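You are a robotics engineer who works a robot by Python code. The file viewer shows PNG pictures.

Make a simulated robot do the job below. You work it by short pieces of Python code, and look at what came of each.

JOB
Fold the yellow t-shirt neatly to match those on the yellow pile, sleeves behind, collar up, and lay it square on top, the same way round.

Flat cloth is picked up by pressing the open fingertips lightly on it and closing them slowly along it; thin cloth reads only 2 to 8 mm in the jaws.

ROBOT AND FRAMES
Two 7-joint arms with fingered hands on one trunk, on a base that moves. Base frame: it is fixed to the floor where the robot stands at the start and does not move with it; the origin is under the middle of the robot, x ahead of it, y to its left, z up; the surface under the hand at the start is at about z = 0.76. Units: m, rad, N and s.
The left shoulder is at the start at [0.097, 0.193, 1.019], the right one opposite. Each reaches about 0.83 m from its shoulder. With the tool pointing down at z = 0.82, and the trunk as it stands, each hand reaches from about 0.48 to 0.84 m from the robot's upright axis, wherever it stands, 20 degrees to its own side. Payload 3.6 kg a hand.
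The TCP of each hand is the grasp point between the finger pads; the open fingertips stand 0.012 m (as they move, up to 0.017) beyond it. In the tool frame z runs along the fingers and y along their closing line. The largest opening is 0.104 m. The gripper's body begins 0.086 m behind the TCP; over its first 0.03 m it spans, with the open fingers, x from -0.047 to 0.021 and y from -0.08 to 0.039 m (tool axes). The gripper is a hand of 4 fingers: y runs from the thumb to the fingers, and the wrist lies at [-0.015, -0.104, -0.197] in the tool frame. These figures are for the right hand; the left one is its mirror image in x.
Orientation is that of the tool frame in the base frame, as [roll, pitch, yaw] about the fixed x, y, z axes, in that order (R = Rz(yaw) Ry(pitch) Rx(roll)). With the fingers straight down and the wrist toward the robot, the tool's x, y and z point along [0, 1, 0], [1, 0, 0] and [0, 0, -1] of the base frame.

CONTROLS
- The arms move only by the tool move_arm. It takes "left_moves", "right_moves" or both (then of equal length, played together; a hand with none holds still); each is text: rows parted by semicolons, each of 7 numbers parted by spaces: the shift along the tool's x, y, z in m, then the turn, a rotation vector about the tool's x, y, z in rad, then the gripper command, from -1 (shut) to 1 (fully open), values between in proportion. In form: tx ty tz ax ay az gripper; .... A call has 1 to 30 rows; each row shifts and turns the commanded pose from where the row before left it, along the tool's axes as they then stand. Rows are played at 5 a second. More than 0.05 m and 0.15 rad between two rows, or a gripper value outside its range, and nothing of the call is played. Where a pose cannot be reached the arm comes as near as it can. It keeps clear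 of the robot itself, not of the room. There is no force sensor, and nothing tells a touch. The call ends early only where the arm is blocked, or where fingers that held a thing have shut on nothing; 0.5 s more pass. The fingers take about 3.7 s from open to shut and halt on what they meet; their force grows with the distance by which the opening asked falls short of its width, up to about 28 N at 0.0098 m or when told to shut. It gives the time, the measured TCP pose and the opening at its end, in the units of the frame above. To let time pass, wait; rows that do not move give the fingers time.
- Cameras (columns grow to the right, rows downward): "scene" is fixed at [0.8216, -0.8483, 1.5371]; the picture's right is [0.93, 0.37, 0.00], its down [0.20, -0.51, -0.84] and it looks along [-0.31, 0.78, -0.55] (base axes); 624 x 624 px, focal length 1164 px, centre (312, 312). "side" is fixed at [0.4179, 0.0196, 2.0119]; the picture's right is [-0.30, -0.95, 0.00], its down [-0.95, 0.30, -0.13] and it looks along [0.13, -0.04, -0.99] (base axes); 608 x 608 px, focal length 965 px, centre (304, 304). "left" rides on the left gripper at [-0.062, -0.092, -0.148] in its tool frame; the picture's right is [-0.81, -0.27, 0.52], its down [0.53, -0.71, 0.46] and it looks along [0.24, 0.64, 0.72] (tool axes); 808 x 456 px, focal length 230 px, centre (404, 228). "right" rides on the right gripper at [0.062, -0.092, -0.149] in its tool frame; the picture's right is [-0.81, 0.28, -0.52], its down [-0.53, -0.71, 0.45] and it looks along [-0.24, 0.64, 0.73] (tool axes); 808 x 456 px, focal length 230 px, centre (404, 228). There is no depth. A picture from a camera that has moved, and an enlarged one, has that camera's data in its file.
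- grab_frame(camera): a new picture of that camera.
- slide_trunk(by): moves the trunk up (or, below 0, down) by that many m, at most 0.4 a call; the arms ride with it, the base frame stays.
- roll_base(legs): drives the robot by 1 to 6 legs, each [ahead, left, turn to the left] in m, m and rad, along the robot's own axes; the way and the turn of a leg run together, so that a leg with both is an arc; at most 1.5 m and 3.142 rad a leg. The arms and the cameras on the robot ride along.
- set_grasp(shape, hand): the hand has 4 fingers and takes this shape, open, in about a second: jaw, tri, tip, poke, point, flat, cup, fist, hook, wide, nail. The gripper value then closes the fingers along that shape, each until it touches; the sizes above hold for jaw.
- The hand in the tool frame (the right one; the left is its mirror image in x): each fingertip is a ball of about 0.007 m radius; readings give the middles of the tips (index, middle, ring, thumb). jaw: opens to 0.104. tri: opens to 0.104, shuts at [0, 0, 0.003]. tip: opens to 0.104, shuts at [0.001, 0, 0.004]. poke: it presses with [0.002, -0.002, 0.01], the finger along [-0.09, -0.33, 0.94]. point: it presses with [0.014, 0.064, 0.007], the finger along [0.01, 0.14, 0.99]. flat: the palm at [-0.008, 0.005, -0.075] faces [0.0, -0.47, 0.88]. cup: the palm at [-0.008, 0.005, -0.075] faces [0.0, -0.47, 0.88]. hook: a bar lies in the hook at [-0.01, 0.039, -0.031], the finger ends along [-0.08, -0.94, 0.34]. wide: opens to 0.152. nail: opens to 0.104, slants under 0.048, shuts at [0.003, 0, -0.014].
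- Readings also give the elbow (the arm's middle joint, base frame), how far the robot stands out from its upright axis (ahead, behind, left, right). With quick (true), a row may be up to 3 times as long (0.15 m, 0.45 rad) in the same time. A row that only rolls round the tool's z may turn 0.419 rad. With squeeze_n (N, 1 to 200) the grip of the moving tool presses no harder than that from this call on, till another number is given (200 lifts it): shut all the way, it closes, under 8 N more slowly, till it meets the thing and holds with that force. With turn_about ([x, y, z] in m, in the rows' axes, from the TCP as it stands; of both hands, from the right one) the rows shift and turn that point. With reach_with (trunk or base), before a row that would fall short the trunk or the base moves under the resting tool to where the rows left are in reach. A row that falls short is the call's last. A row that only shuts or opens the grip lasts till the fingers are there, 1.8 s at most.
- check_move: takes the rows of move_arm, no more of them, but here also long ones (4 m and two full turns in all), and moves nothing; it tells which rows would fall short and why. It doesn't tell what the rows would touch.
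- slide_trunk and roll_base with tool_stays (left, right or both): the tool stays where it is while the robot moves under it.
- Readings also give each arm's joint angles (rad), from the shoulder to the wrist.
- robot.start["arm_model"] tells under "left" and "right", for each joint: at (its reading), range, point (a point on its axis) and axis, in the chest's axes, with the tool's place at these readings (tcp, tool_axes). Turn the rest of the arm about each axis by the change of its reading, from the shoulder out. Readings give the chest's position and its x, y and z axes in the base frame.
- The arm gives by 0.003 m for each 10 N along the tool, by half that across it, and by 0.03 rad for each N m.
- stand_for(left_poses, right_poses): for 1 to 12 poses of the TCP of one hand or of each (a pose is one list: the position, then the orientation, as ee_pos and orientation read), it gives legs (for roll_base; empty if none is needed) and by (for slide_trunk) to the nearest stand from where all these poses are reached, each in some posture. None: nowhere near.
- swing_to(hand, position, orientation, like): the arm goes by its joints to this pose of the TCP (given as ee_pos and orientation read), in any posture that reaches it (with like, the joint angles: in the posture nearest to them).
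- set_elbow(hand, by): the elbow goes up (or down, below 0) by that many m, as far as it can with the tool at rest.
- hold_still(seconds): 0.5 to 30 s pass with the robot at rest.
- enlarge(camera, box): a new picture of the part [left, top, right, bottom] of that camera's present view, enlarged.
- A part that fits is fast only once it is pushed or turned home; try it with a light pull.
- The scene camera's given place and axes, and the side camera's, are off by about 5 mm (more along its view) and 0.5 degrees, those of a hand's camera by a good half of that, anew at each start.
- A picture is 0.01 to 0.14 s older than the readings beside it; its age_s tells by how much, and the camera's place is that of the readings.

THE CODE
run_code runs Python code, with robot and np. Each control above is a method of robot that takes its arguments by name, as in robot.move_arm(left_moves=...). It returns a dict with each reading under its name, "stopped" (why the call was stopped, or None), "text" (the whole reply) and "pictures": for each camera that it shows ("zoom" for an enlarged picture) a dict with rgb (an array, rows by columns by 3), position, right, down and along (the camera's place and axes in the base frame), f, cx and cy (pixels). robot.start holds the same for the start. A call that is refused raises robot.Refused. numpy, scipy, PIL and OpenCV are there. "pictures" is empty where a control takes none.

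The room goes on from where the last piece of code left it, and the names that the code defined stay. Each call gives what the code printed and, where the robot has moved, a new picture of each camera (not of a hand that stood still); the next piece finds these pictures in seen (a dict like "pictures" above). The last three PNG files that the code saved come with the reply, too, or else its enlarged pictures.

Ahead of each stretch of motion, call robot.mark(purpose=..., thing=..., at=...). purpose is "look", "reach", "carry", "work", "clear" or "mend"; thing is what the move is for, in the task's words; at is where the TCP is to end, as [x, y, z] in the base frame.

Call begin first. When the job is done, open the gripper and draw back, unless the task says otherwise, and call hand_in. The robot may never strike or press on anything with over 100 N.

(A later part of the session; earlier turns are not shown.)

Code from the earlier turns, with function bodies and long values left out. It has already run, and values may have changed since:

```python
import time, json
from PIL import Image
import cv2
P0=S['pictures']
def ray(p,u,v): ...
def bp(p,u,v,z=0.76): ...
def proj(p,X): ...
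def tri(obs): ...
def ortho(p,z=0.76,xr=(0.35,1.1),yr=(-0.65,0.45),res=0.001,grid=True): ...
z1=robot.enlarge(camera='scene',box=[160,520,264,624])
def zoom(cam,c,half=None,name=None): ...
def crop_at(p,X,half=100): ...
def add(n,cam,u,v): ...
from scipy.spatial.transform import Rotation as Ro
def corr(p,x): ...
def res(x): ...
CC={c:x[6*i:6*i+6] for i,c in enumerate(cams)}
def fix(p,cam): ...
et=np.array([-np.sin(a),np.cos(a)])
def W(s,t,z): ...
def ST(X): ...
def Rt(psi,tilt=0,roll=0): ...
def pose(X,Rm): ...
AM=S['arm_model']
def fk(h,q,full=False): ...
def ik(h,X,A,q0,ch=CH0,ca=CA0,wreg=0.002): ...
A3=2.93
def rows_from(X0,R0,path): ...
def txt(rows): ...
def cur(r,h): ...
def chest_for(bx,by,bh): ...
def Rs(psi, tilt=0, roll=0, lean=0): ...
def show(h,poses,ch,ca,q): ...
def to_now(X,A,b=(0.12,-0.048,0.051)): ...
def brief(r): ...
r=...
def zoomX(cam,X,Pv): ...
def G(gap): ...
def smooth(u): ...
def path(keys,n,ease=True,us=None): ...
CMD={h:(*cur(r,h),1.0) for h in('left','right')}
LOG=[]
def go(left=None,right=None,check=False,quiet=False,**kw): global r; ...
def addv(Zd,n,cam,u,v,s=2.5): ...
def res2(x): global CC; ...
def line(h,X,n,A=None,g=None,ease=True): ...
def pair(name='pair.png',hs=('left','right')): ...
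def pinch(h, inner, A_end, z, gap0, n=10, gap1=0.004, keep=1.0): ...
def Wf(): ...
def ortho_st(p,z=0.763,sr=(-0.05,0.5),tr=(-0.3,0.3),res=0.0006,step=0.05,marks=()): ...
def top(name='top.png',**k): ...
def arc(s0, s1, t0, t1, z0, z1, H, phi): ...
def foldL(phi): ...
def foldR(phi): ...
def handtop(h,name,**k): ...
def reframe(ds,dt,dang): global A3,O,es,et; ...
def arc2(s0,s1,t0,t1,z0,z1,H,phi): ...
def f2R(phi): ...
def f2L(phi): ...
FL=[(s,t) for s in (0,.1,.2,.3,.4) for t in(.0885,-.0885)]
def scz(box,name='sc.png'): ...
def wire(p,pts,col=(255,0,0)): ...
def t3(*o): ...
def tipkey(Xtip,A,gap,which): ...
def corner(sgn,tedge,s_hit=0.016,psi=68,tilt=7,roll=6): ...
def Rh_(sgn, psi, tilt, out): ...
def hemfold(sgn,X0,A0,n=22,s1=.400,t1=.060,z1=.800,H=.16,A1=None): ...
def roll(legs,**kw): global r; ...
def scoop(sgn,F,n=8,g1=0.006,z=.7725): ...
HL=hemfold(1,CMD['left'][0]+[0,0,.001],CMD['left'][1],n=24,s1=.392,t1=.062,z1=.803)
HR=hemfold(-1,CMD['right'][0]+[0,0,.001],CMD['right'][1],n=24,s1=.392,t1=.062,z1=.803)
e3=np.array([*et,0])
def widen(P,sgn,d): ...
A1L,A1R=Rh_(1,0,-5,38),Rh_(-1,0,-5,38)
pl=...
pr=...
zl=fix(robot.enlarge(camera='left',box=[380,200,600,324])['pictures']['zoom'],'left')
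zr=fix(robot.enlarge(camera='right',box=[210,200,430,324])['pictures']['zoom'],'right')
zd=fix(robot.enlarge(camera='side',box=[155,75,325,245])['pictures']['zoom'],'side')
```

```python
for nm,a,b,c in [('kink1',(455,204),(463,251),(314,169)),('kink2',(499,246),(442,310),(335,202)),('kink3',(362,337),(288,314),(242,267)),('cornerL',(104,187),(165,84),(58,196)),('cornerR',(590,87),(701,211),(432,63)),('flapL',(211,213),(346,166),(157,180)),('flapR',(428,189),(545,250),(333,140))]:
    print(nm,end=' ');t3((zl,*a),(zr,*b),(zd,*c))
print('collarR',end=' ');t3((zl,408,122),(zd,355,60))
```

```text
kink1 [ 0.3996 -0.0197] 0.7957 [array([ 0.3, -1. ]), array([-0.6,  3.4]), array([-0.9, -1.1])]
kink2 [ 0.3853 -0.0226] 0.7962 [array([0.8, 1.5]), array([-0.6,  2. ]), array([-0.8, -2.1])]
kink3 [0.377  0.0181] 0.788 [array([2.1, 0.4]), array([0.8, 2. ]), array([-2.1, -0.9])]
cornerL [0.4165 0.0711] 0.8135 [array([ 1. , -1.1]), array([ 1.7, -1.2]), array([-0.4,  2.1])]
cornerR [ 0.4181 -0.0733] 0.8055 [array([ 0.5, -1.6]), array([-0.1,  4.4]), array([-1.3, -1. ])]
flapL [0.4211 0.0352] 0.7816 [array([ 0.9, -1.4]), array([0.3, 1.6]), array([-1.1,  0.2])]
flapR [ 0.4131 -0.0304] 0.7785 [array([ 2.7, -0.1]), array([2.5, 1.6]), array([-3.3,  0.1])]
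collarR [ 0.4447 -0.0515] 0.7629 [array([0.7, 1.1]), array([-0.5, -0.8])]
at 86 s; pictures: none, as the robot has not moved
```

```python
for h in CMD: CMD[h]=(*cur(r,h),CMD[h][2])
def brush(sgn):
    K=[(.372,.052,.805,14,.05),(.366,.038,.797,22,.058),(.386,.038,.787,26,.058),(.408,.042,.782,28,.058),(.432,.050,.783,28,.058),(.425,.056,.825,24,.058)]
    return [tipkey(W(s,sgn*t,z),Rh_(sgn,0,th,38),gp,'t') for s,t,z,th,gp in K]
us=[0,.26,.42,.54,.66,.8,1]
pl=path([CMD['left']]+brush(1),17,us=us,ease=False);pr=path([CMD['right']]+brush(-1),17,us=us,ease=False)
go(pl,pr,check=True)
robot.mark(purpose='work',thing='yellow t-shirt, brush hem flat',at=[float(v) for v in pr[-1][0]])
go(pl,pr);top(marks=FL+[(.216,0),(.428,0)],sr=(0.15,0.5),tr=(-.2,.2),res=0.0005,z=.775)
def pair2(name='pair.png',bl=[340,180,740,406],br=[68,180,468,406]):
    Image.fromarray(np.vstack([robot.enlarge(camera='left',box=bl)['pictures']['zoom']['rgb'],robot.enlarge(camera='right',box=br)['pictures']['zoom']['rgb']])).save(name)
pair2()
```

```text
every row is in reach
t 89.7 stopped None base [0.0727, -0.0464, 0.059] chest [0.1524, -0.0436, 1.0316]
  left [0.8827 0.0647 0.8386] st [0.4571 0.0669] rpy [2.719, 0.66, 1.646] gap 0.0576 q [1.95, 0.435, -1.332, 1.054, 0.681, -0.469, 1.405] elb [0.438, 0.271, 0.949]
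     tips [[-0.0068, 0.0349, 0.0038], [0.0106, 0.036, 0.0044], [0.0278, 0.0356, -0.0002], [-0.0003, -0.0372, 0.003]]
  right [ 0.8926 -0.0696  0.8387] st [ 0.4573 -0.0678] rpy [2.72, -0.665, 1.637] gap 0.057 q [2.133, 0.428, -1.714, 1.007, 0.77, -0.307, 1.632] elb [0.478, -0.3221, 0.991]
     tips [[0.0061, 0.0357, 0.0047], [-0.0107, 0.0363, 0.0039], [-0.0281, 0.0366, 0.0002], [0.0004, -0.0368, 0.0033]]
  dev left [ 0.4  0.2 -0.1] [ 0.0034 -0.0027  0.0054]
  dev right [ 0.7 -1.   0. ] [ 0.0019 -0.002  -0.0076]
at 90 s; pictures: scene, right, left, side, top.png, pair.png
```

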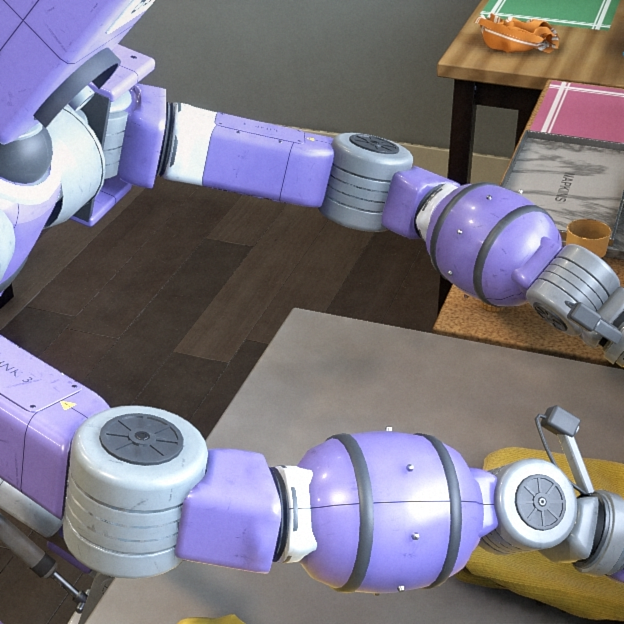

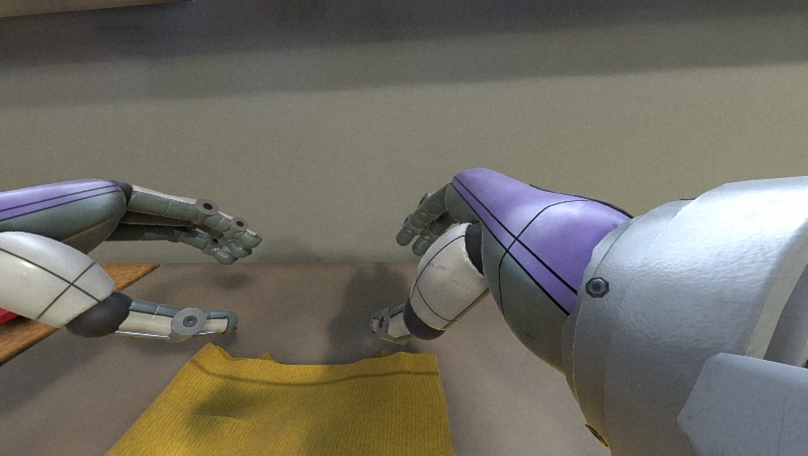

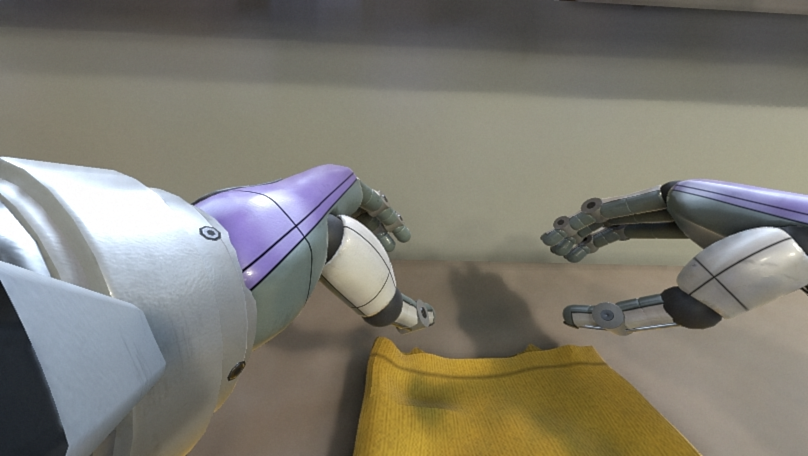

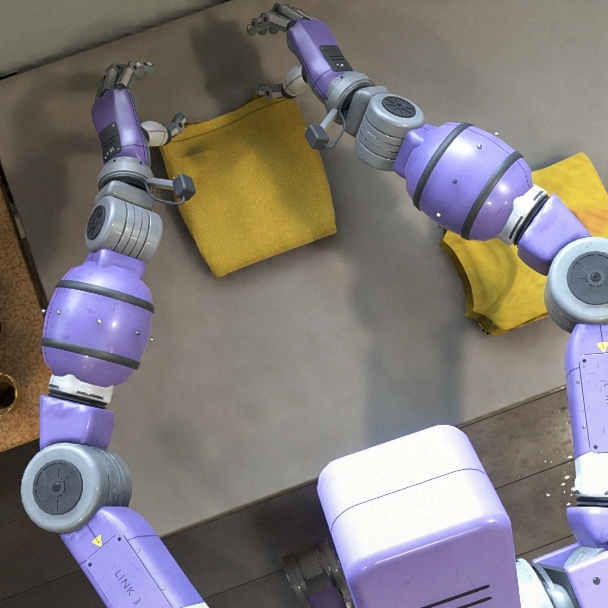

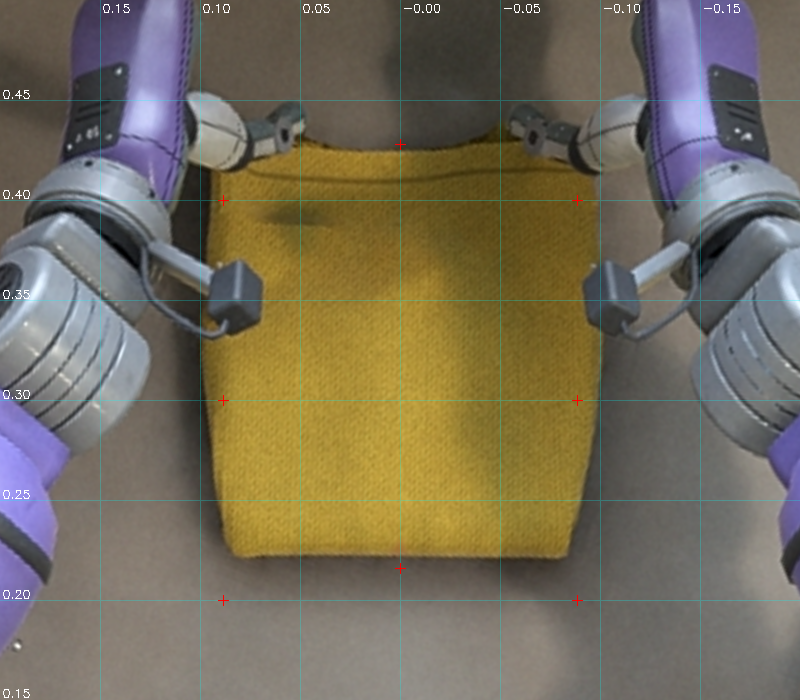

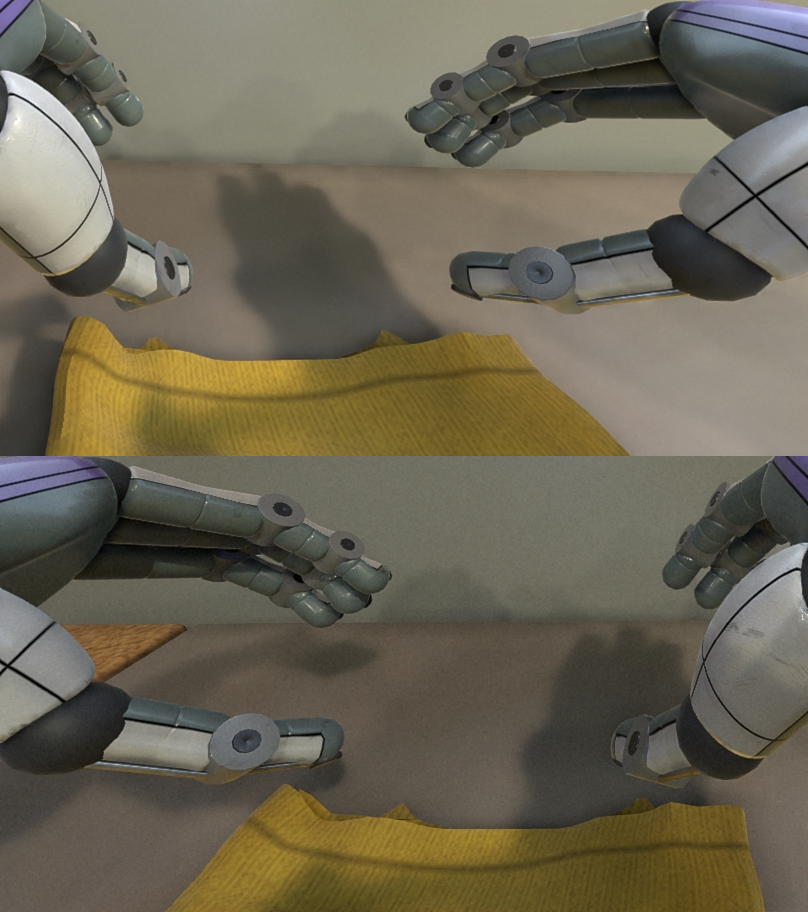

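```python
zp0=corr(z1['pictures']['zoom'],CC['side']) if False else None
sd0=fix(P0['side'],'side')
Image.fromarray(ortho(sd0,z=0.788,xr=(0.43,0.70),yr=(-0.52,-0.18),res=0.0004)).save('pile_o.png')
import glob;print(sorted(glob.glob('*'))[-70:])
print([ (i,l['clock']) for i,l in enumerate(LOG)])
print(r['stands out'])
```

```text
['m.png', 'm1.png', 'm2.png', 'now.json', 'o_left.png', 'o_right.png', 'o_side.png', 'pair.png', 'pics', 'pile_o.png', 'pile_r.png', 'printed.txt', 'sc.png', 'sd.png', 'top.png', 'topL.png', 'topR.png']
[(0, 8.5), (1, 9.8), (2, 10.6), (3, 13.6), (4, 18.8), (5, 21.9), (6, 23.3), (7, 25.4), (8, 27.9), (9, 31.6), (10, 34.2), (11, 36.4), (12, 40.1), (13, 41.2), (14, 43.8), (15, 45.7), (16, 48.5), (17, 49.9), (18, 52.2), (19, 55.2), (20, 57.3), (21, 58.8), (22, 60.1), (23, 62.2), (24, 64.1), (25, 67.7), (26, 70.1), (27, 72.7), (28, 76.0), (29, 78.9), (30, 84.4), (31, 85.7), (32, 89.7)]
[0.87, 0.29, 0.37, 0.36]
at 90 s; pictures: pile_o.png
```

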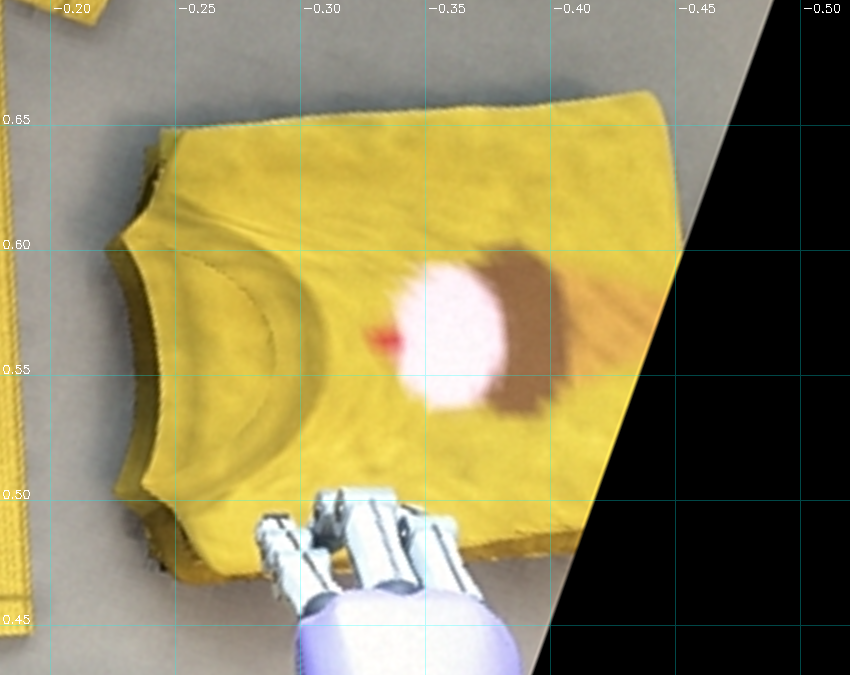

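```python
import os
fs=sorted(os.listdir('pics'));print(len(fs),fs[-70:])
print(Image.open('pics/'+[f for f in fs if f.endswith('left.png')][-1]).info)
```

```text
612 ['230_side.json', '230_side.png', '231_left.json', '231_left.png', '231_right.json', '231_right.png', '231_scene.json', '231_scene.png', '231_side.json', '231_side.png', '234_zoom.json', '234_zoom.png', '235_zoom.json', '235_zoom.png', '236_left.json', '236_left.png', '236_right.json', '236_right.png', '236_scene.json', '236_scene.png', '236_side.json', '236_side.png', '238_zoom.json', '238_zoom.png', '239_zoom.json', '239_zoom.png', '240_side.json', '240_side.png', '241_left.json', '241_left.png', '241_right.json', '241_right.png', '241_scene.json', '241_scene.png', '241_side.json', '241_side.png', '245_zoom.json', '245_zoom.png', '246_zoom.json', '246_zoom.png', '247_side.json', '247_side.png', '248_left.json', '248_left.png', '248_right.json', '248_right.png', '248_scene.json', '248_scene.png', '248_side.json', '248_side.png', '249_zoom.json', '249_zoom.png', '250_zoom.json', '250_zoom.png', '251_zoom.json', '251_zoom.png', '254_side.json', '254_side.png', '255_zoom.json', '255_zoom.png', '256_zoom.json', '256_zoom.png', '257_left.json', '257_left.png', '257_right.json', '257_right.png', '257_scene.json', '257_scene.png', '257_side.json', '257_side.png']
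{}
at 90 s; pictures: none, as the robot has not moved
```

```python
def load(f):
    j=json.load(open('pics/'+f+'.json'));p={k:(np.array(v) if isinstance(v,list) else v) for k,v in j.items()};p['rgb']=np.array(Image.open('pics/'+f+'.png').convert('RGB'));return p
ls=[f[:-5] for f in fs if f.endswith('left.json')]
for f in ls[-8:]: p=load(f);print(f,p['position'])
print(json.load(open('pics/'+ls[-1]+'.json')))
```

```text
215_left [0.3902 0.0518 0.9888]
218_left [0.3902 0.0518 0.9888]
225_left [0.3599 0.1205 0.9492]
231_left [0.3558 0.1268 0.8972]
236_left [0.5407 0.0892 1.0774]
241_left [0.7217 0.1072 0.9865]
248_left [0.7493 0.1118 0.9628]
257_left [0.7364 0.0638 0.953 ]
{'position': [0.7364, 0.0638, 0.953], 'right': [0.0363, -0.9987, 0.0356], 'down': [-0.4602, -0.0484, -0.8864], 'along': [0.887, 0.0157, -0.4615], 'f': 229.7, 'cx': 404.0, 'cy': 228.0, 'age_s': 0.042}
at 90 s; pictures: none, as the robot has not moved
```

```python
l5,r5=fix(load('225_left'),'left'),fix(load('225_right'),'right');l6=fix(load('236_left'),'left');s6=fix(load('257_side'),'side')
print('left knee front',tri([(l5,632,385),(r5,233,258)])) 
print('right knee front',tri([(l5,581,268),(r5,178,390)]))
print('right knee hub',tri([(l5,612,292),(r5,141,362)]))
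print('right thigh end',tri([(l5,677,213),(r5,25,342)]))
print('left thigh end',tri([(l5,795,358),(r5,140,207)]))
Image.fromarray(cv2.resize(l6['rgb'][220:420,570:808],None,fx=4,fy=4,interpolation=cv2.INTER_CUBIC)).save('m.png')
Image.fromarray(ortho(l6,z=0.79,xr=(0.43,0.70),yr=(-0.52,-0.18),res=0.0004)).save('pile_r.png')
l7=fix(load('184_left') if '184_left.json' in fs else load(ls[-12]),'left')
for f in ls[-14:-8]: p=load(f);print(f,p['position'],p['along'])
```

```text
left knee front (array([0.2644, 0.0538, 0.4836]), [array([-2.4, -0.1]), array([-1.5, -0.3])])
right knee front (array([ 0.2693, -0.1456,  0.441 ]), [array([-1.7,  0.3]), array([-2.6,  0.1])])
right knee hub (array([ 0.2168, -0.1077,  0.4172]), [array([ 7. , -1.7]), array([ 9.9, -0.3])])
right thigh end (array([ 0.1816, -0.1272,  0.606 ]), [array([-3. ,  1.1]), array([-5.5, -0.4])])
left thigh end (array([0.1721, 0.038 , 0.6045]), [array([-1.,  0.]), array([-0.5, -0.2])])
184_left [0.385  0.0667 0.8841] [ 0.3068 -0.8658 -0.3953]
192_left [0.3907 0.0519 0.9889] [ 0.3229 -0.4665 -0.8235]
198_left [0.3903 0.0516 0.9888] [ 0.3228 -0.4656 -0.824 ]
203_left [0.3903 0.0519 0.9888] [ 0.3228 -0.4658 -0.8239]
208_left [0.3903 0.0519 0.9887] [ 0.3227 -0.4659 -0.8238]
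213_left [0.3902 0.0518 0.9888] [ 0.3228 -0.4658 -0.8239]
at 90 s; pictures: m.png, pile_r.png
```

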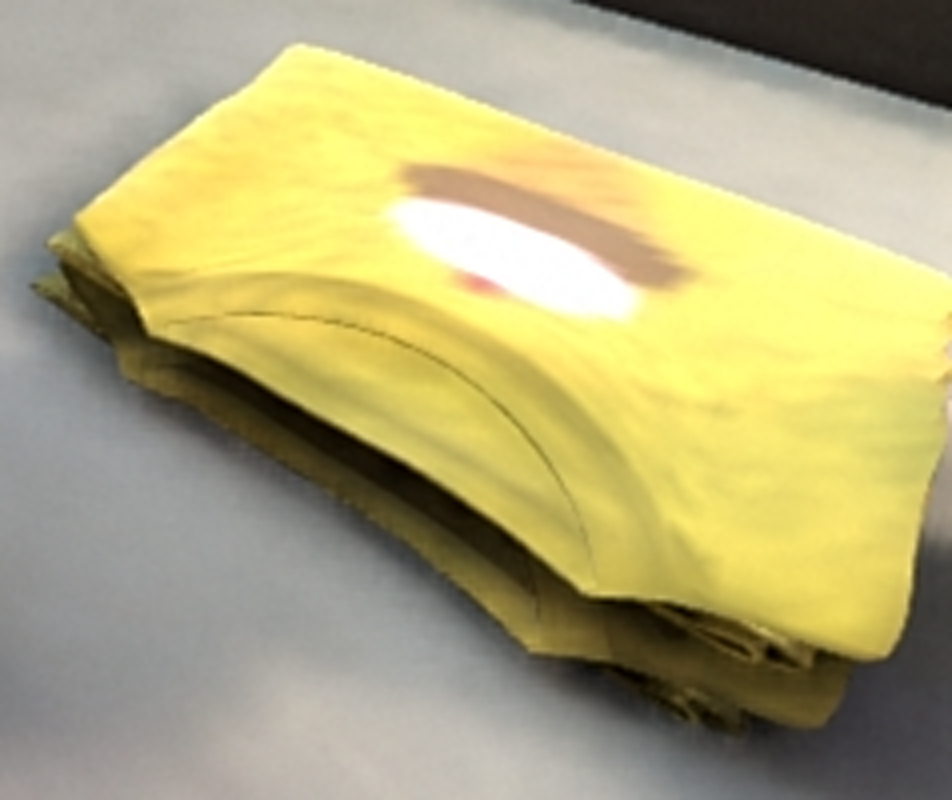

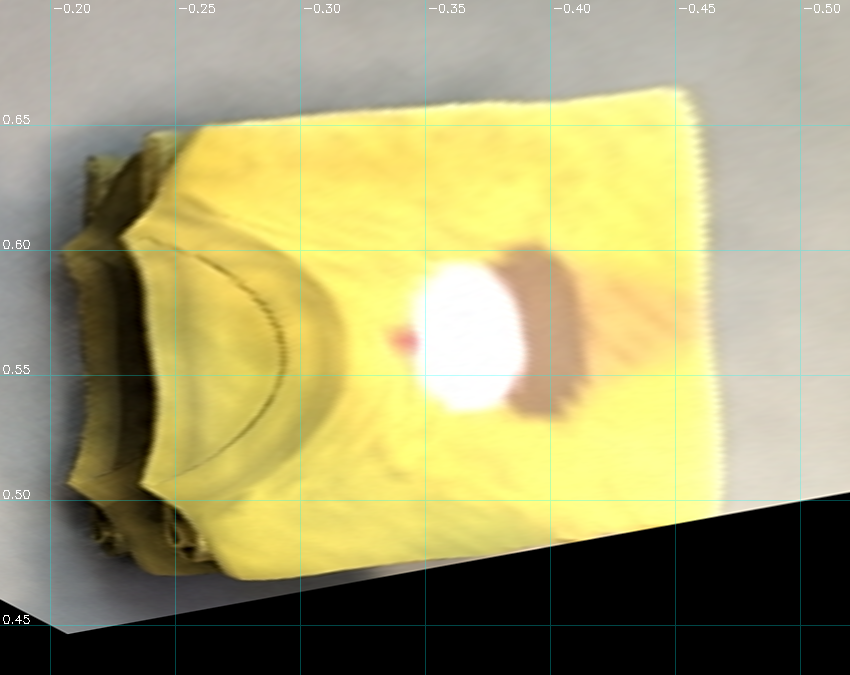

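```python
Pc=np.array([0.556,-0.2325]);AP=-85.6;ep=np.array([np.cos(np.radians(AP)),np.sin(np.radians(AP))]);eq=np.array([-ep[1],ep[0]])
def PW(p,q,z): return np.array([*(Pc+p*ep+q*eq),z])
HS=0.050;OUT=20;YIN=6
def two(C,al,th,hs=HS,out=OUT,yin=YIN):
    Rz=Ro.from_euler('z',al,degrees=True).as_matrix();Ry=Ro.from_euler('y',-th,degrees=True).as_matrix();o={}
    for sgn,h in((1,'left'),(-1,'right')):
        o[h]=(np.array(C)+Rz@np.array([0,sgn*hs,0]),Rz@Ry@Ro.from_euler('x',-sgn*out,degrees=True).as_matrix()@Rt(-sgn*yin))
    return o
LAY=[(-0.005,1.02,0),(0.085,.965,-15),(0.14,.92,-25),(0.187,.868,-35),(0.21,.818,-42)]
def evalb(b,verbose=False):
    chb,cab=chest_for(*b);worst=0;ds=[];lim=9
    for h in('left','right'):
        q=np.array([2.1,.7,-1.3,1.7,1.4,-.9,.3])
        for p,z,th in LAY:
            X,A=two(PW(p,0,z),AP,th)[h];q,e=ik(h,X,A,q,chb,cab);worst=max(worst,e)
            pts=chb+fk(h,q,True)[2]@cab.T;ds.append(np.linalg.norm(pts[5]-pts[1]))
            rg=np.array(AM[h]['range']);lim=min(lim,np.min(np.minimum(q-rg[:,0],rg[:,1]-q)))
            if verbose: print(h,p,np.round(q,2),np.round(pts[3],2),np.round(pts[5],2),'%.3f'%ds[-1],'%.4f'%e)
    return worst,min(ds),max(ds),lim
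for hd in(-35,-50,-65):
    for bx in(0.12,0.2):
        for by in(-0.05,-0.15,-0.25):
            print(hd,bx,by,np.round(evalb((bx,by,np.radians(hd))),3))
```

```text
-35 0.12 -0.05 [0.042 0.358 0.603 0.05 ]
-35 0.12 -0.15 [0.002 0.351 0.588 0.05 ]
-35 0.12 -0.25 [0.038 0.346 0.521 0.05 ]
-35 0.2 -0.05 [0.011 0.287 0.603 0.05 ]
-35 0.2 -0.15 [0.022 0.276 0.536 0.05 ]
-35 0.2 -0.25 [0.044 0.267 0.461 0.05 ]
-50 0.12 -0.05 [0.005 0.409 0.603 0.067]
-50 0.12 -0.15 [0.019 0.401 0.537 0.05 ]
-50 0.12 -0.25 [0.081 0.399 0.473 0.05 ]
-50 0.2 -0.05 [0.    0.336 0.563 0.05 ]
-50 0.2 -0.15 [0.012 0.327 0.483 0.05 ]
-50 0.2 -0.25 [0.069 0.32  0.41  0.05 ]
-65 0.12 -0.05 [0.009 0.4   0.565 0.05 ]
-65 0.12 -0.15 [0.061 0.398 0.496 0.05 ]
-65 0.12 -0.25 [0.119 0.391 0.454 0.05 ]
-65 0.2 -0.05 [0.    0.331 0.514 0.05 ]
-65 0.2 -0.15 [0.036 0.329 0.437 0.05 ]
-65 0.2 -0.25 [0.099 0.318 0.389 0.05 ]
at 90 s; pictures: none, as the robot has not moved
```

```python
print(evalb((0.14,-0.10,np.radians(-50)),True))
LAY=[(-0.005,1.02,12),(0.085,.965,-3),(0.14,.92,-15),(0.187,.868,-27),(0.21,.818,-36)]
for b in[(0.14,-0.10,-50),(0.16,-0.08,-55),(0.14,-0.08,-60),(0.12,-0.12,-45),(0.18,-0.05,-62)]:
    print(b,np.round(evalb((b[0],b[1],np.radians(b[2]))),3))
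```

```text
left -0.005 [ 2.31  1.51 -1.06  1.94  2.23 -1.49 -0.  ] [0.61 0.12 1.04] [ 0.69 -0.11  1.2 ] 0.388 0.0000
left 0.085 [ 2.3   1.14 -1.21  1.75  2.02 -1.55  0.15] [0.66 0.01 1.04] [ 0.7  -0.25  1.16] 0.429 0.0000
left 0.14 [ 2.27  0.9  -1.32  1.53  1.93 -1.61  0.17] [ 0.66 -0.07  1.04] [ 0.71 -0.34  1.12] 0.473 0.0000
left 0.187 [ 2.23  0.65 -1.42  1.23  1.87 -1.66  0.11] [ 0.65 -0.15  1.03] [ 0.71 -0.43  1.07] 0.525 0.0000
left 0.21 [ 2.17  0.47 -1.48  0.96  1.83 -1.69  0.03] [ 0.63 -0.2   1.01] [ 0.72 -0.47  1.02] 0.560 0.0000
right -0.005 [ 2.92 -0.27 -1.35  1.77  1.61 -1.88  2.64] [ 0.28 -0.4   1.21] [ 0.41 -0.14  1.2 ] 0.426 0.0001
right 0.085 [ 2.65  0.06 -1.45  1.93  1.51 -1.67  2.55] [ 0.24 -0.51  1.15] [ 0.42 -0.28  1.16] 0.390 0.0000
right 0.14 [ 2.48  0.25 -1.49  1.93  1.45 -1.52  2.41] [ 0.21 -0.56  1.1 ] [ 0.42 -0.36  1.12] 0.390 0.0000
right 0.187 [ 2.32  0.39 -1.52  1.85  1.45 -1.37  2.23] [ 0.18 -0.58  1.05] [ 0.43 -0.45  1.07] 0.408 0.0000
right 0.21 [ 2.19  0.44 -1.54  1.76  1.47 -1.26  2.09] [ 0.16 -0.59  1.01] [ 0.43 -0.49  1.02] 0.427 0.0000
(np.float64(7.893476896836808e-05), np.float64(0.3881641941759701), np.float64(0.5596021994930019), np.float64(0.05006326829624008))
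(0.14, -0.1, -50) [0.014 0.371 0.543 0.05 ]
(0.16, -0.08, -55) [0.01  0.35  0.528 0.05 ]
(0.14, -0.08, -60) [0.02  0.365 0.527 0.05 ]
(0.12, -0.12, -45) [0.017 0.382 0.559 0.05 ]
(0.18, -0.05, -62) [0.    0.33  0.517 0.05 ]
at 90 s; pictures: none, as the robot has not moved
```

```python
def sf(keys,**k):
    Lp=[pose(*two(C,al,th,**k)['left']) for C,al,th in keys];Rp=[pose(*two(C,al,th,**k)['right']) for C,al,th in keys]
    return robot.stand_for(left_poses=Lp,right_poses=Rp)['text'].replace('\n',' ')
PICK=[(W(.238,0,.775),A3,25),(W(.238,0,1.0),A3,10)]
for out in(20,35):
  for ths in([0,-15,-25,-35,-42],[20,5,-10,-22,-30],[-20,-25,-30,-35,-40]):
    K=[(PW(p,0,z),AP,th) for (p,z),th in zip([(-0.005,1.01),(0.085,.965),(0.14,.92),(0.187,.868),(0.21,.818)],ths)]
    print(out,ths,sf(K,out=out),'| with pick:',sf(K+PICK,out=out))
```

```text
20 [0, -15, -25, -35, -42] legs: [[0.15, 0.0, 0.0], [0.0, 0.0, -1.047]] by: 0.1 | with pick: legs: None by: None
20 [20, 5, -10, -22, -30] legs: None by: None | with pick: legs: None by: None
20 [-20, -25, -30, -35, -40] legs: [[0.15, -0.075, 0.0], [0.0, 0.0, -1.047]] by: 0.1 | with pick: legs: None by: None
35 [0, -15, -25, -35, -42] legs: None by: None | with pick: legs: None by: None
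35 [20, 5, -10, -22, -30] legs: None by: None | with pick: legs: None by: None
35 [-20, -25, -30, -35, -40] legs: [[0.15, -0.075, 0.0], [0.0, 0.0, -1.047]] by: 0.2 | with pick: legs: [[0.15, -0.075, 0.0], [0.0, 0.0, -1.047]] by: 0.2
at 90 s; pictures: scene, side
```

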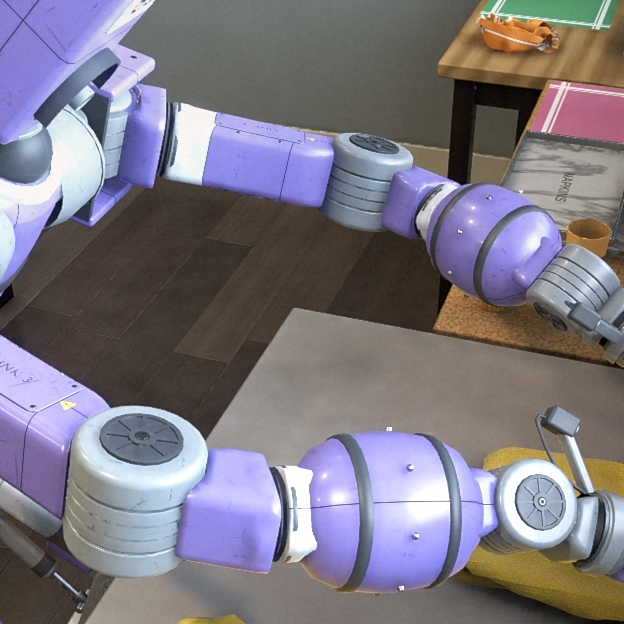

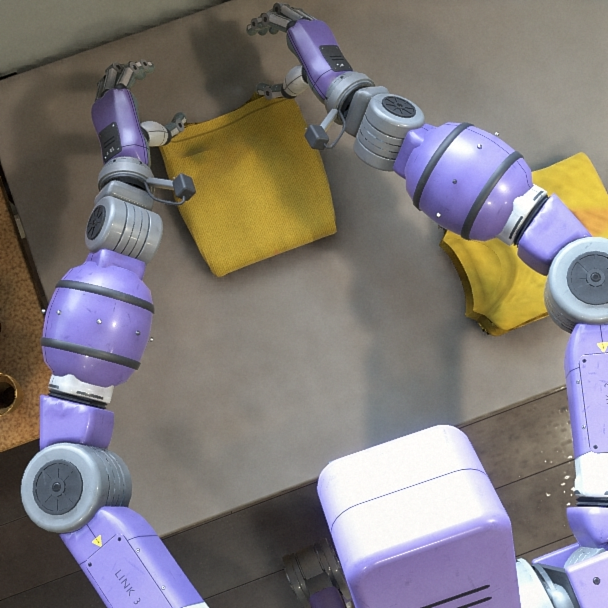

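```python
b0=np.array(r['robot x, y, heading'])
def emu(X,A,b):
    Rz=Ro.from_euler('z',b0[2]-b[2]).as_matrix();return np.array([b0[0],b0[1],0])+Rz@(X-np.array([b[0],b[1],0])),Rz@A
def chk(b,lay,**k):
    P={h:[] for h in CMD}
    for C,al,th in [(W(.30,0,.86),A3,25)]+PICK:
        o=two(C,al,th,**k)
        for h in P: P[h].append((*o[h],-1))
    for p,z,th in lay:
        o=two(PW(p,0,z),AP,th,**k)
        for h in P: P[h].append((*emu(*o[h],b),-1))
    t=robot.check_move(left_moves=txt(rows_from(*CMD['left'][:2],P['left'])),right_moves=txt(rows_from(*CMD['right'][:2],P['right'])))['text']
    import re
    return ' | '.join(l[:125] for l in t.split('\n') if 'fingertips' not in l and 'clock' not in l)[:270]
LAY=[(-0.005,1.015,-10),(0.085,.965,-18),(0.14,.92,-24),(0.187,.868,-28),(0.21,.818,-30)]
t0=time.time()
for hd in(-45,-58):
    for bx in(0.16,0.22):
        for by in(-0.06,0.0,0.06):
            print(hd,bx,by,chk((bx,by,np.radians(hd)),LAY))
print(time.time()-t0)
```

```text
-45 0.16 -0.06 right hand would fall short: row 4, 5 (row 4: the arm would meet the robot's body; short by 0.086 m and 0.244 rad; another po
-45 0.16 0.0 left hand would fall short: row 8 (row 8: the arm is stretched; short by 0.01 m and 0.0 rad; the last pose is in reach with t | right hand would fall short: row 4 (row 4: the arm would meet the robot's body; short by 0.037 m and 0.122 rad; another postu
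-45 0.16 0.06 left hand would fall short: row 7, 8 (row 7: the arm is stretched; short by 0.046 m and 0.052 rad; no clear posture reaches t
-45 0.22 -0.06 right hand would fall short: row 4, 5 (row 4: the arm would meet the robot's body; short by 0.119 m and 0.314 rad; another po
-45 0.22 0.0 right hand would fall short: row 4, 5 (row 4: the arm would meet the robot's body; short by 0.071 m and 0.227 rad; another po
-45 0.22 0.06 left hand would fall short: row 8 (row 8: the arm is stretched; short by 0.054 m and 0.035 rad; no clear posture reaches the  | right hand would fall short: row 4 (row 4: the arm would meet the robot's body; short by 0.025 m and 0.105 rad; another postu
-58 0.16 -0.06 right hand would fall short: row 4, 5 (row 4: the arm would meet the robot's body; short by 0.08 m and 0.122 rad; another pos
-58 0.16 0.0 right hand would fall short: row 4 (row 4: the arm would meet the robot's body; short by 0.02 m and 0.035 rad; another postur
-58 0.16 0.06 left hand would fall short: row 8 (row 8: the arm is stretched; short by 0.019 m and 0.017 rad; the last pose is in reach wit
-58 0.22 -0.06 right hand would fall short: row 4, 5 (row 4: the arm would meet the robot's body; short by 0.153 m and 0.244 rad; another po
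-58 0.22 0.0 right hand would fall short: row 4, 5 (row 4: the arm would meet the robot's body; short by 0.093 m and 0.192 rad; another po
-58 0.22 0.06 right hand would fall short: row 4 (row 4: the arm would meet the robot's body; short by 0.034 m and 0.087 rad; another postu
8.395317316055298
at 90 s; pictures: scene, side
```

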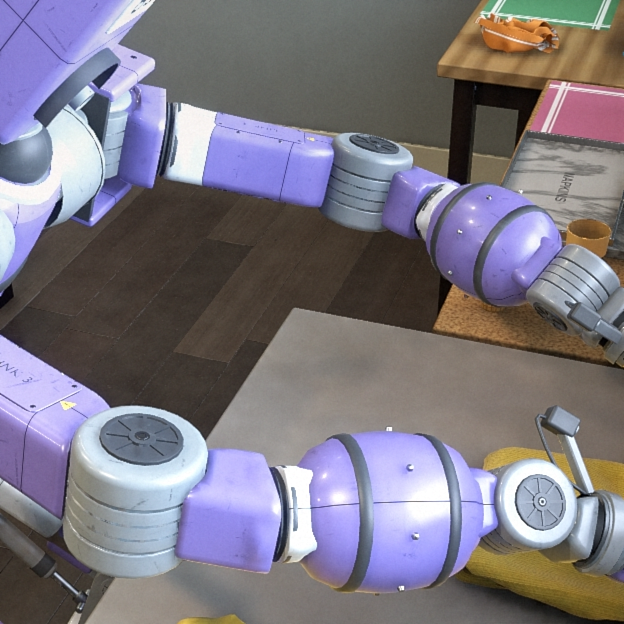

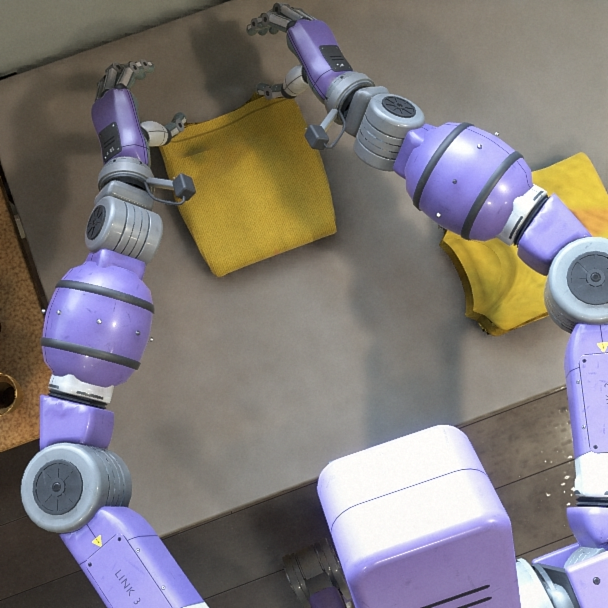

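```python
LAY=[(-0.005,1.015,-26),(0.085,.965,-28),(0.14,.92,-30),(0.187,.868,-32),(0.21,.818,-34),(0.23,.818,-34)]
for hd in(-58,-68,-78):
    for bx in(0.13,0.18):
        for by in(-0.02,0.02,0.06):
            print(hd,bx,by,chk((bx,by,np.radians(hd)),LAY))
```

```text
-58 0.13 -0.02 every row is in reach
-58 0.13 0.02 left hand would fall short: row 8, 9 (row 8: the arm is stretched; short by 0.014 m and 0.017 rad; no clear posture reaches t
-58 0.13 0.06 left hand would fall short: row 7, 8, 9 (row 7: the arm is stretched; short by 0.027 m and 0.017 rad; no clear posture reache
-58 0.18 -0.02 every row is in reach
-58 0.18 0.02 every row is in reach
-58 0.18 0.06 left hand would fall short: row 8, 9 (row 8: the arm is stretched; short by 0.023 m and 0.017 rad; no clear posture reaches t
-68 0.13 -0.02 every row is in reach
-68 0.13 0.02 every row is in reach
-68 0.13 0.06 left hand would fall short: row 8, 9 (row 8: the arm is stretched; short by 0.017 m and 0.017 rad; no clear posture reaches t
-68 0.18 -0.02 every row is in reach
-68 0.18 0.02 every row is in reach
-68 0.18 0.06 every row is in reach
-78 0.13 -0.02 right hand would fall short: row 4, 9 (row 4: the arm would meet the robot's body; short by 0.006 m and 0.0 rad; the last pos
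-78 0.13 0.02 right hand would fall short: row 7, 8, 9 (row 7: the arm would meet the robot's body; short by 0.015 m and 0.0 rad; no clear 
-78 0.13 0.06 right hand would fall short: row 7, 8, 9 (row 7: the arm would meet the robot's body; short by 0.061 m and 0.035 rad; no clea
-78 0.18 -0.02 every row is in reach
-78 0.18 0.02 every row is in reach
-78 0.18 0.06 every row is in reach
at 90 s; pictures: scene, side
```

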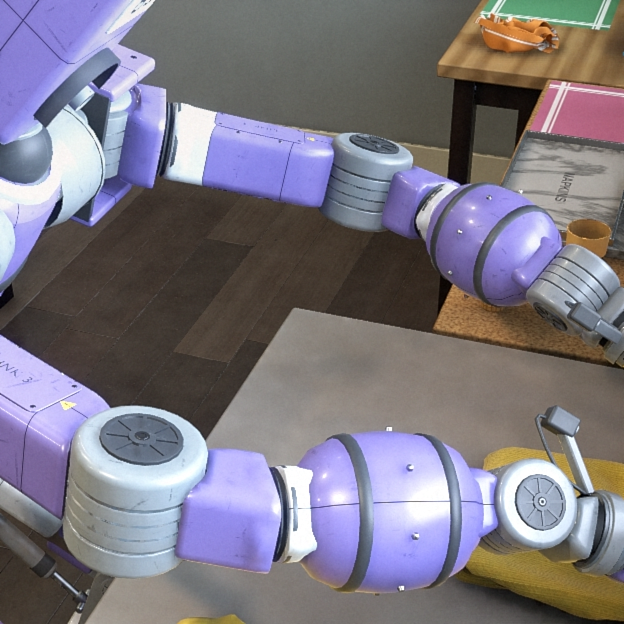

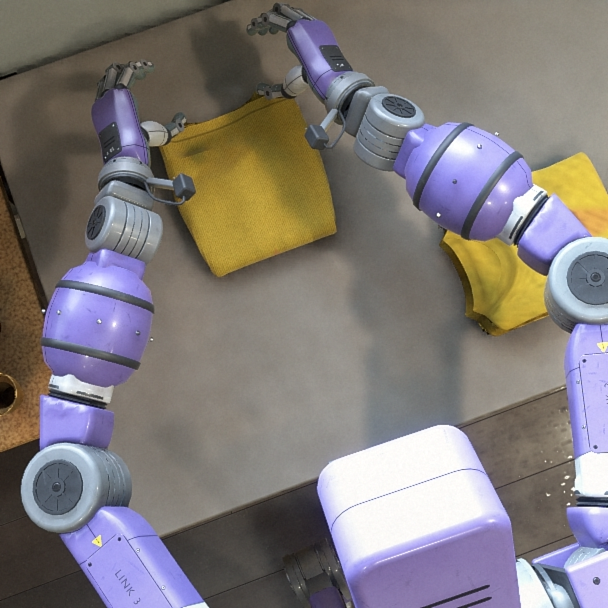

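```python
KW=dict(hs=0.054,out=13,yin=9)
BF=(0.14,-0.02,np.radians(-63))
print(chk(BF,LAY,**KW))
GAP=0.036
def foldkey(sgn,F,z,gp,th):
    h='left' if sgn>0 else 'right';A=two([0,0,0],A3,th,**KW)[h][1]
    return tipkey(W(F[0],sgn*F[1],z),A,gp,'f')
F=(0.256,0.052)
kL,kR=foldkey(1,F,.815,GAP,14),foldkey(-1,F,.815,GAP,14)
for k,sg in((kL,1),(kR,-1)):
    print(ST(k[0]),[ (np.round(ST(X),3),round(X[2],4)) for X in [k[0]+k[1]@np.array(v) for v in([-.006*sg,.025,.004],[.011*sg,.025,.004],[.028*sg,.025,0],[0,-.025,.003])]])
pl=path([CMD['left'],(W(.33,.062,.845),Rh_(1,5,18,24),G(.045)),kL],11);pr=path([CMD['right'],(W(.33,-.062,.845),Rh_(-1,5,18,24),G(.045)),kR],11)
go(pl,pr,check=True)
robot.mark(purpose='reach',thing='folded yellow t-shirt, its fold edge',at=[float(v) for v in kR[0]])
go(pl,pr);pair2();top(marks=FL+[(.222,0),(.428,0)],sr=(0.15,0.5),tr=(-.2,.2),res=0.0005,z=.775)
```

```text
every row is in reach
[0.2313 0.0567] [(array([0.255, 0.046]), np.float64(0.8161)), (array([0.258, 0.063]), np.float64(0.813)), (array([0.261, 0.08 ]), np.float64(0.8138)), (array([0.208, 0.06 ]), np.float64(0.8023))]
[ 0.2313 -0.0567] [(array([ 0.255, -0.046]), np.float64(0.8161)), (array([ 0.258, -0.063]), np.float64(0.813)), (array([ 0.261, -0.08 ]), np.float64(0.8138)), (array([ 0.208, -0.06 ]), np.float64(0.8023))]
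every row is in reach
t 92.4 stopped None base [0.0727, -0.0463, 0.059] chest [0.1531, -0.0434, 1.0292]
  left [0.6584 0.0389 0.8125] st [0.2315 0.0573] rpy [2.854, 0.178, 1.437] gap 0.0339 q [1.995, 0.787, -1.478, 2.068, 0.564, -1.093, 1.382] elb [0.383, 0.363, 0.967]
     tips [[-0.006, 0.0231, 0.0031], [0.0114, 0.0252, 0.0037], [0.0274, 0.0254, 0.0003], [0.0001, -0.0252, 0.0032]]
  right [ 0.667  -0.0745  0.8113] st [ 0.2319 -0.0564] rpy [2.856, -0.179, 1.845] gap 0.0365 q [2.304, 0.787, -1.85, 2.053, 0.581, -0.911, 1.571] elb [0.43, -0.423, 1.03]
     tips [[0.0052, 0.0253, 0.0038], [-0.0113, 0.0253, 0.0042], [-0.0283, 0.026, 0.0], [0.0006, -0.0262, 0.0025]]
  dev left [0.1 0.6 0.5] [-0.0002 -0.0063  0.0057]
  dev right [ 0.6  0.3 -0.7] [ 0.0015 -0.0041 -0.0091]
at 92 s; pictures: scene, right, left, side, pair.png, top.png
```

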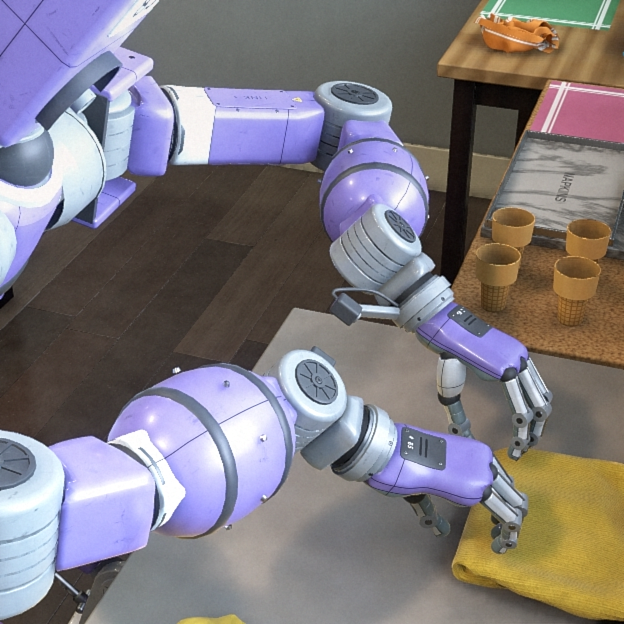

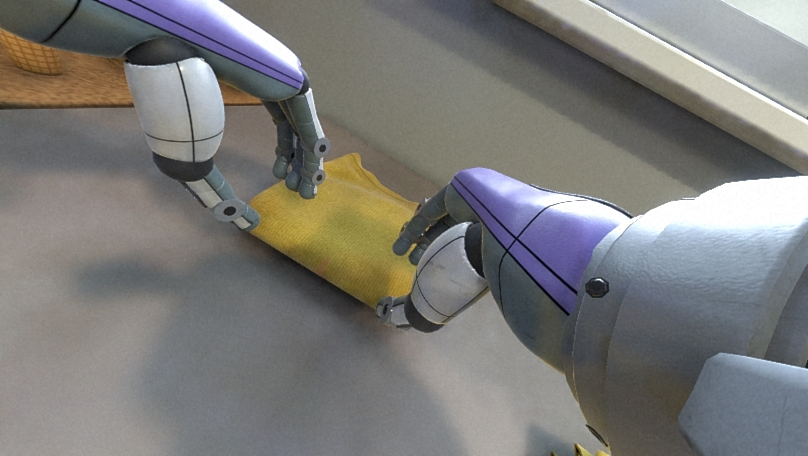

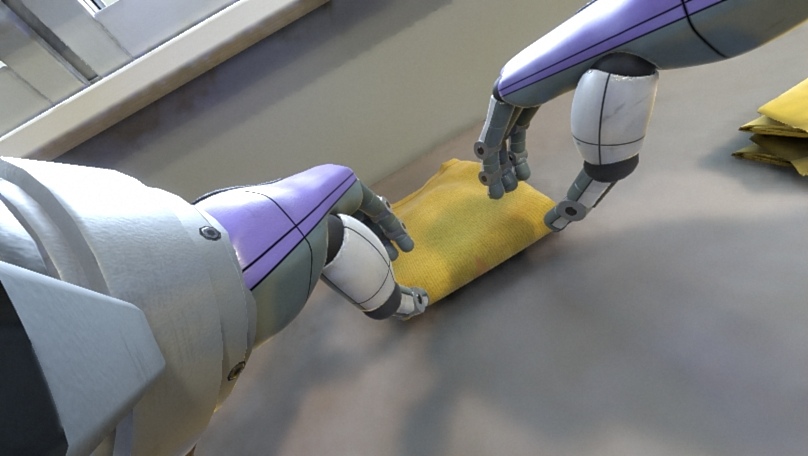

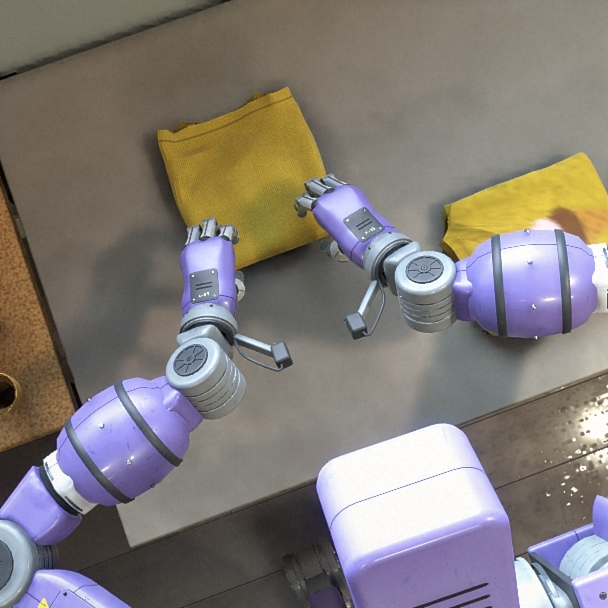

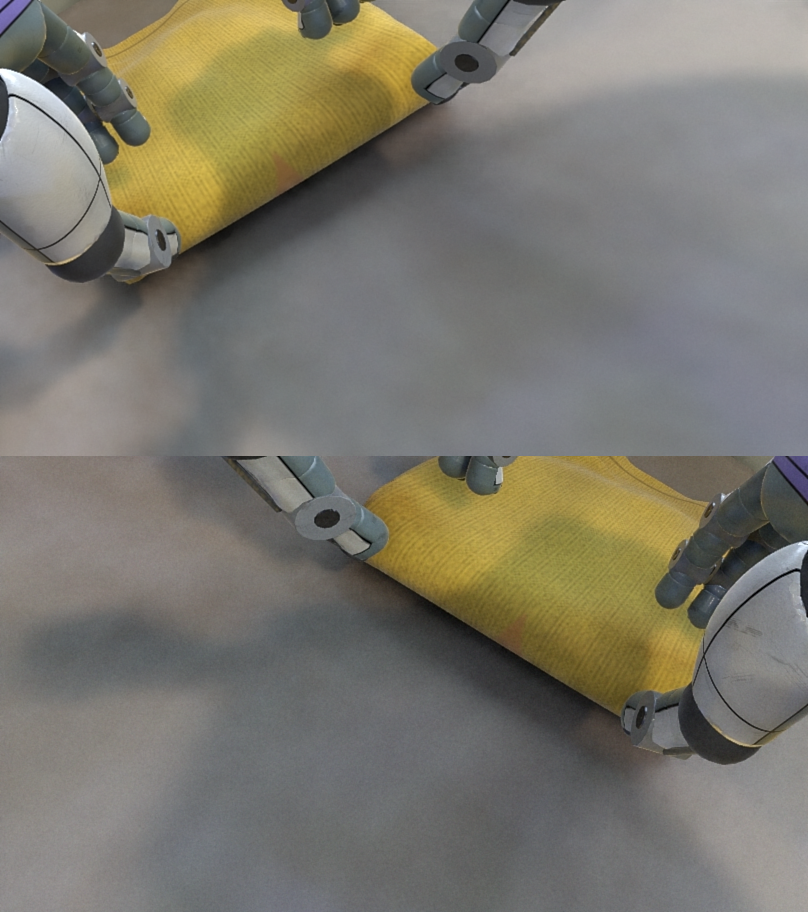

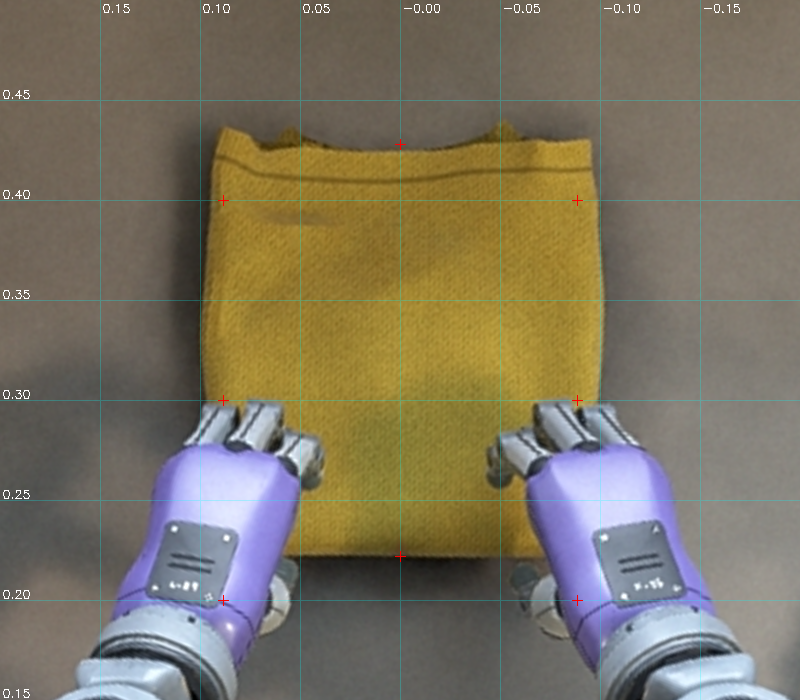

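```python
F=(0.254,0.050)
go(path([CMD['left'],foldkey(1,F,.7805,GAP,14)],5),path([CMD['right'],foldkey(-1,F,.7805,GAP,14)],5));pair()
```

```text
t 93.9 stopped None base [0.0727, -0.0464, 0.059] chest [0.1516, -0.0436, 1.0313]
  left [0.6563 0.0358 0.7797] st [0.2292 0.0544] rpy [2.854, 0.179, 1.436] gap 0.0352 q [1.93, 0.773, -1.52, 2.042, 0.464, -1.052, 1.428] elb [0.381, 0.359, 0.952]
     tips [[-0.0061, 0.0256, 0.0046], [0.0114, 0.0252, 0.0037], [0.0274, 0.0254, 0.0003], [0.0001, -0.0252, 0.0032]]
  right [ 0.6647 -0.0718  0.7804] st [ 0.2298 -0.0535] rpy [2.854, -0.181, 1.847] gap 0.0362 q [2.213, 0.77, -1.854, 2.028, 0.473, -0.899, 1.614] elb [0.432, -0.419, 1.01]
     tips [[0.0052, 0.0253, 0.0038], [-0.0113, 0.0253, 0.0042], [-0.0283, 0.026, 0.0], [-0.0001, -0.025, 0.0032]]
  dev left [-0.1 -0.3  2.2] [-0.0012 -0.0062  0.0047]
  dev right [0.4 1.2 2.9] [ 0.004  -0.0054 -0.0074]
at 94 s; pictures: scene, right, left, side, pair.png
```

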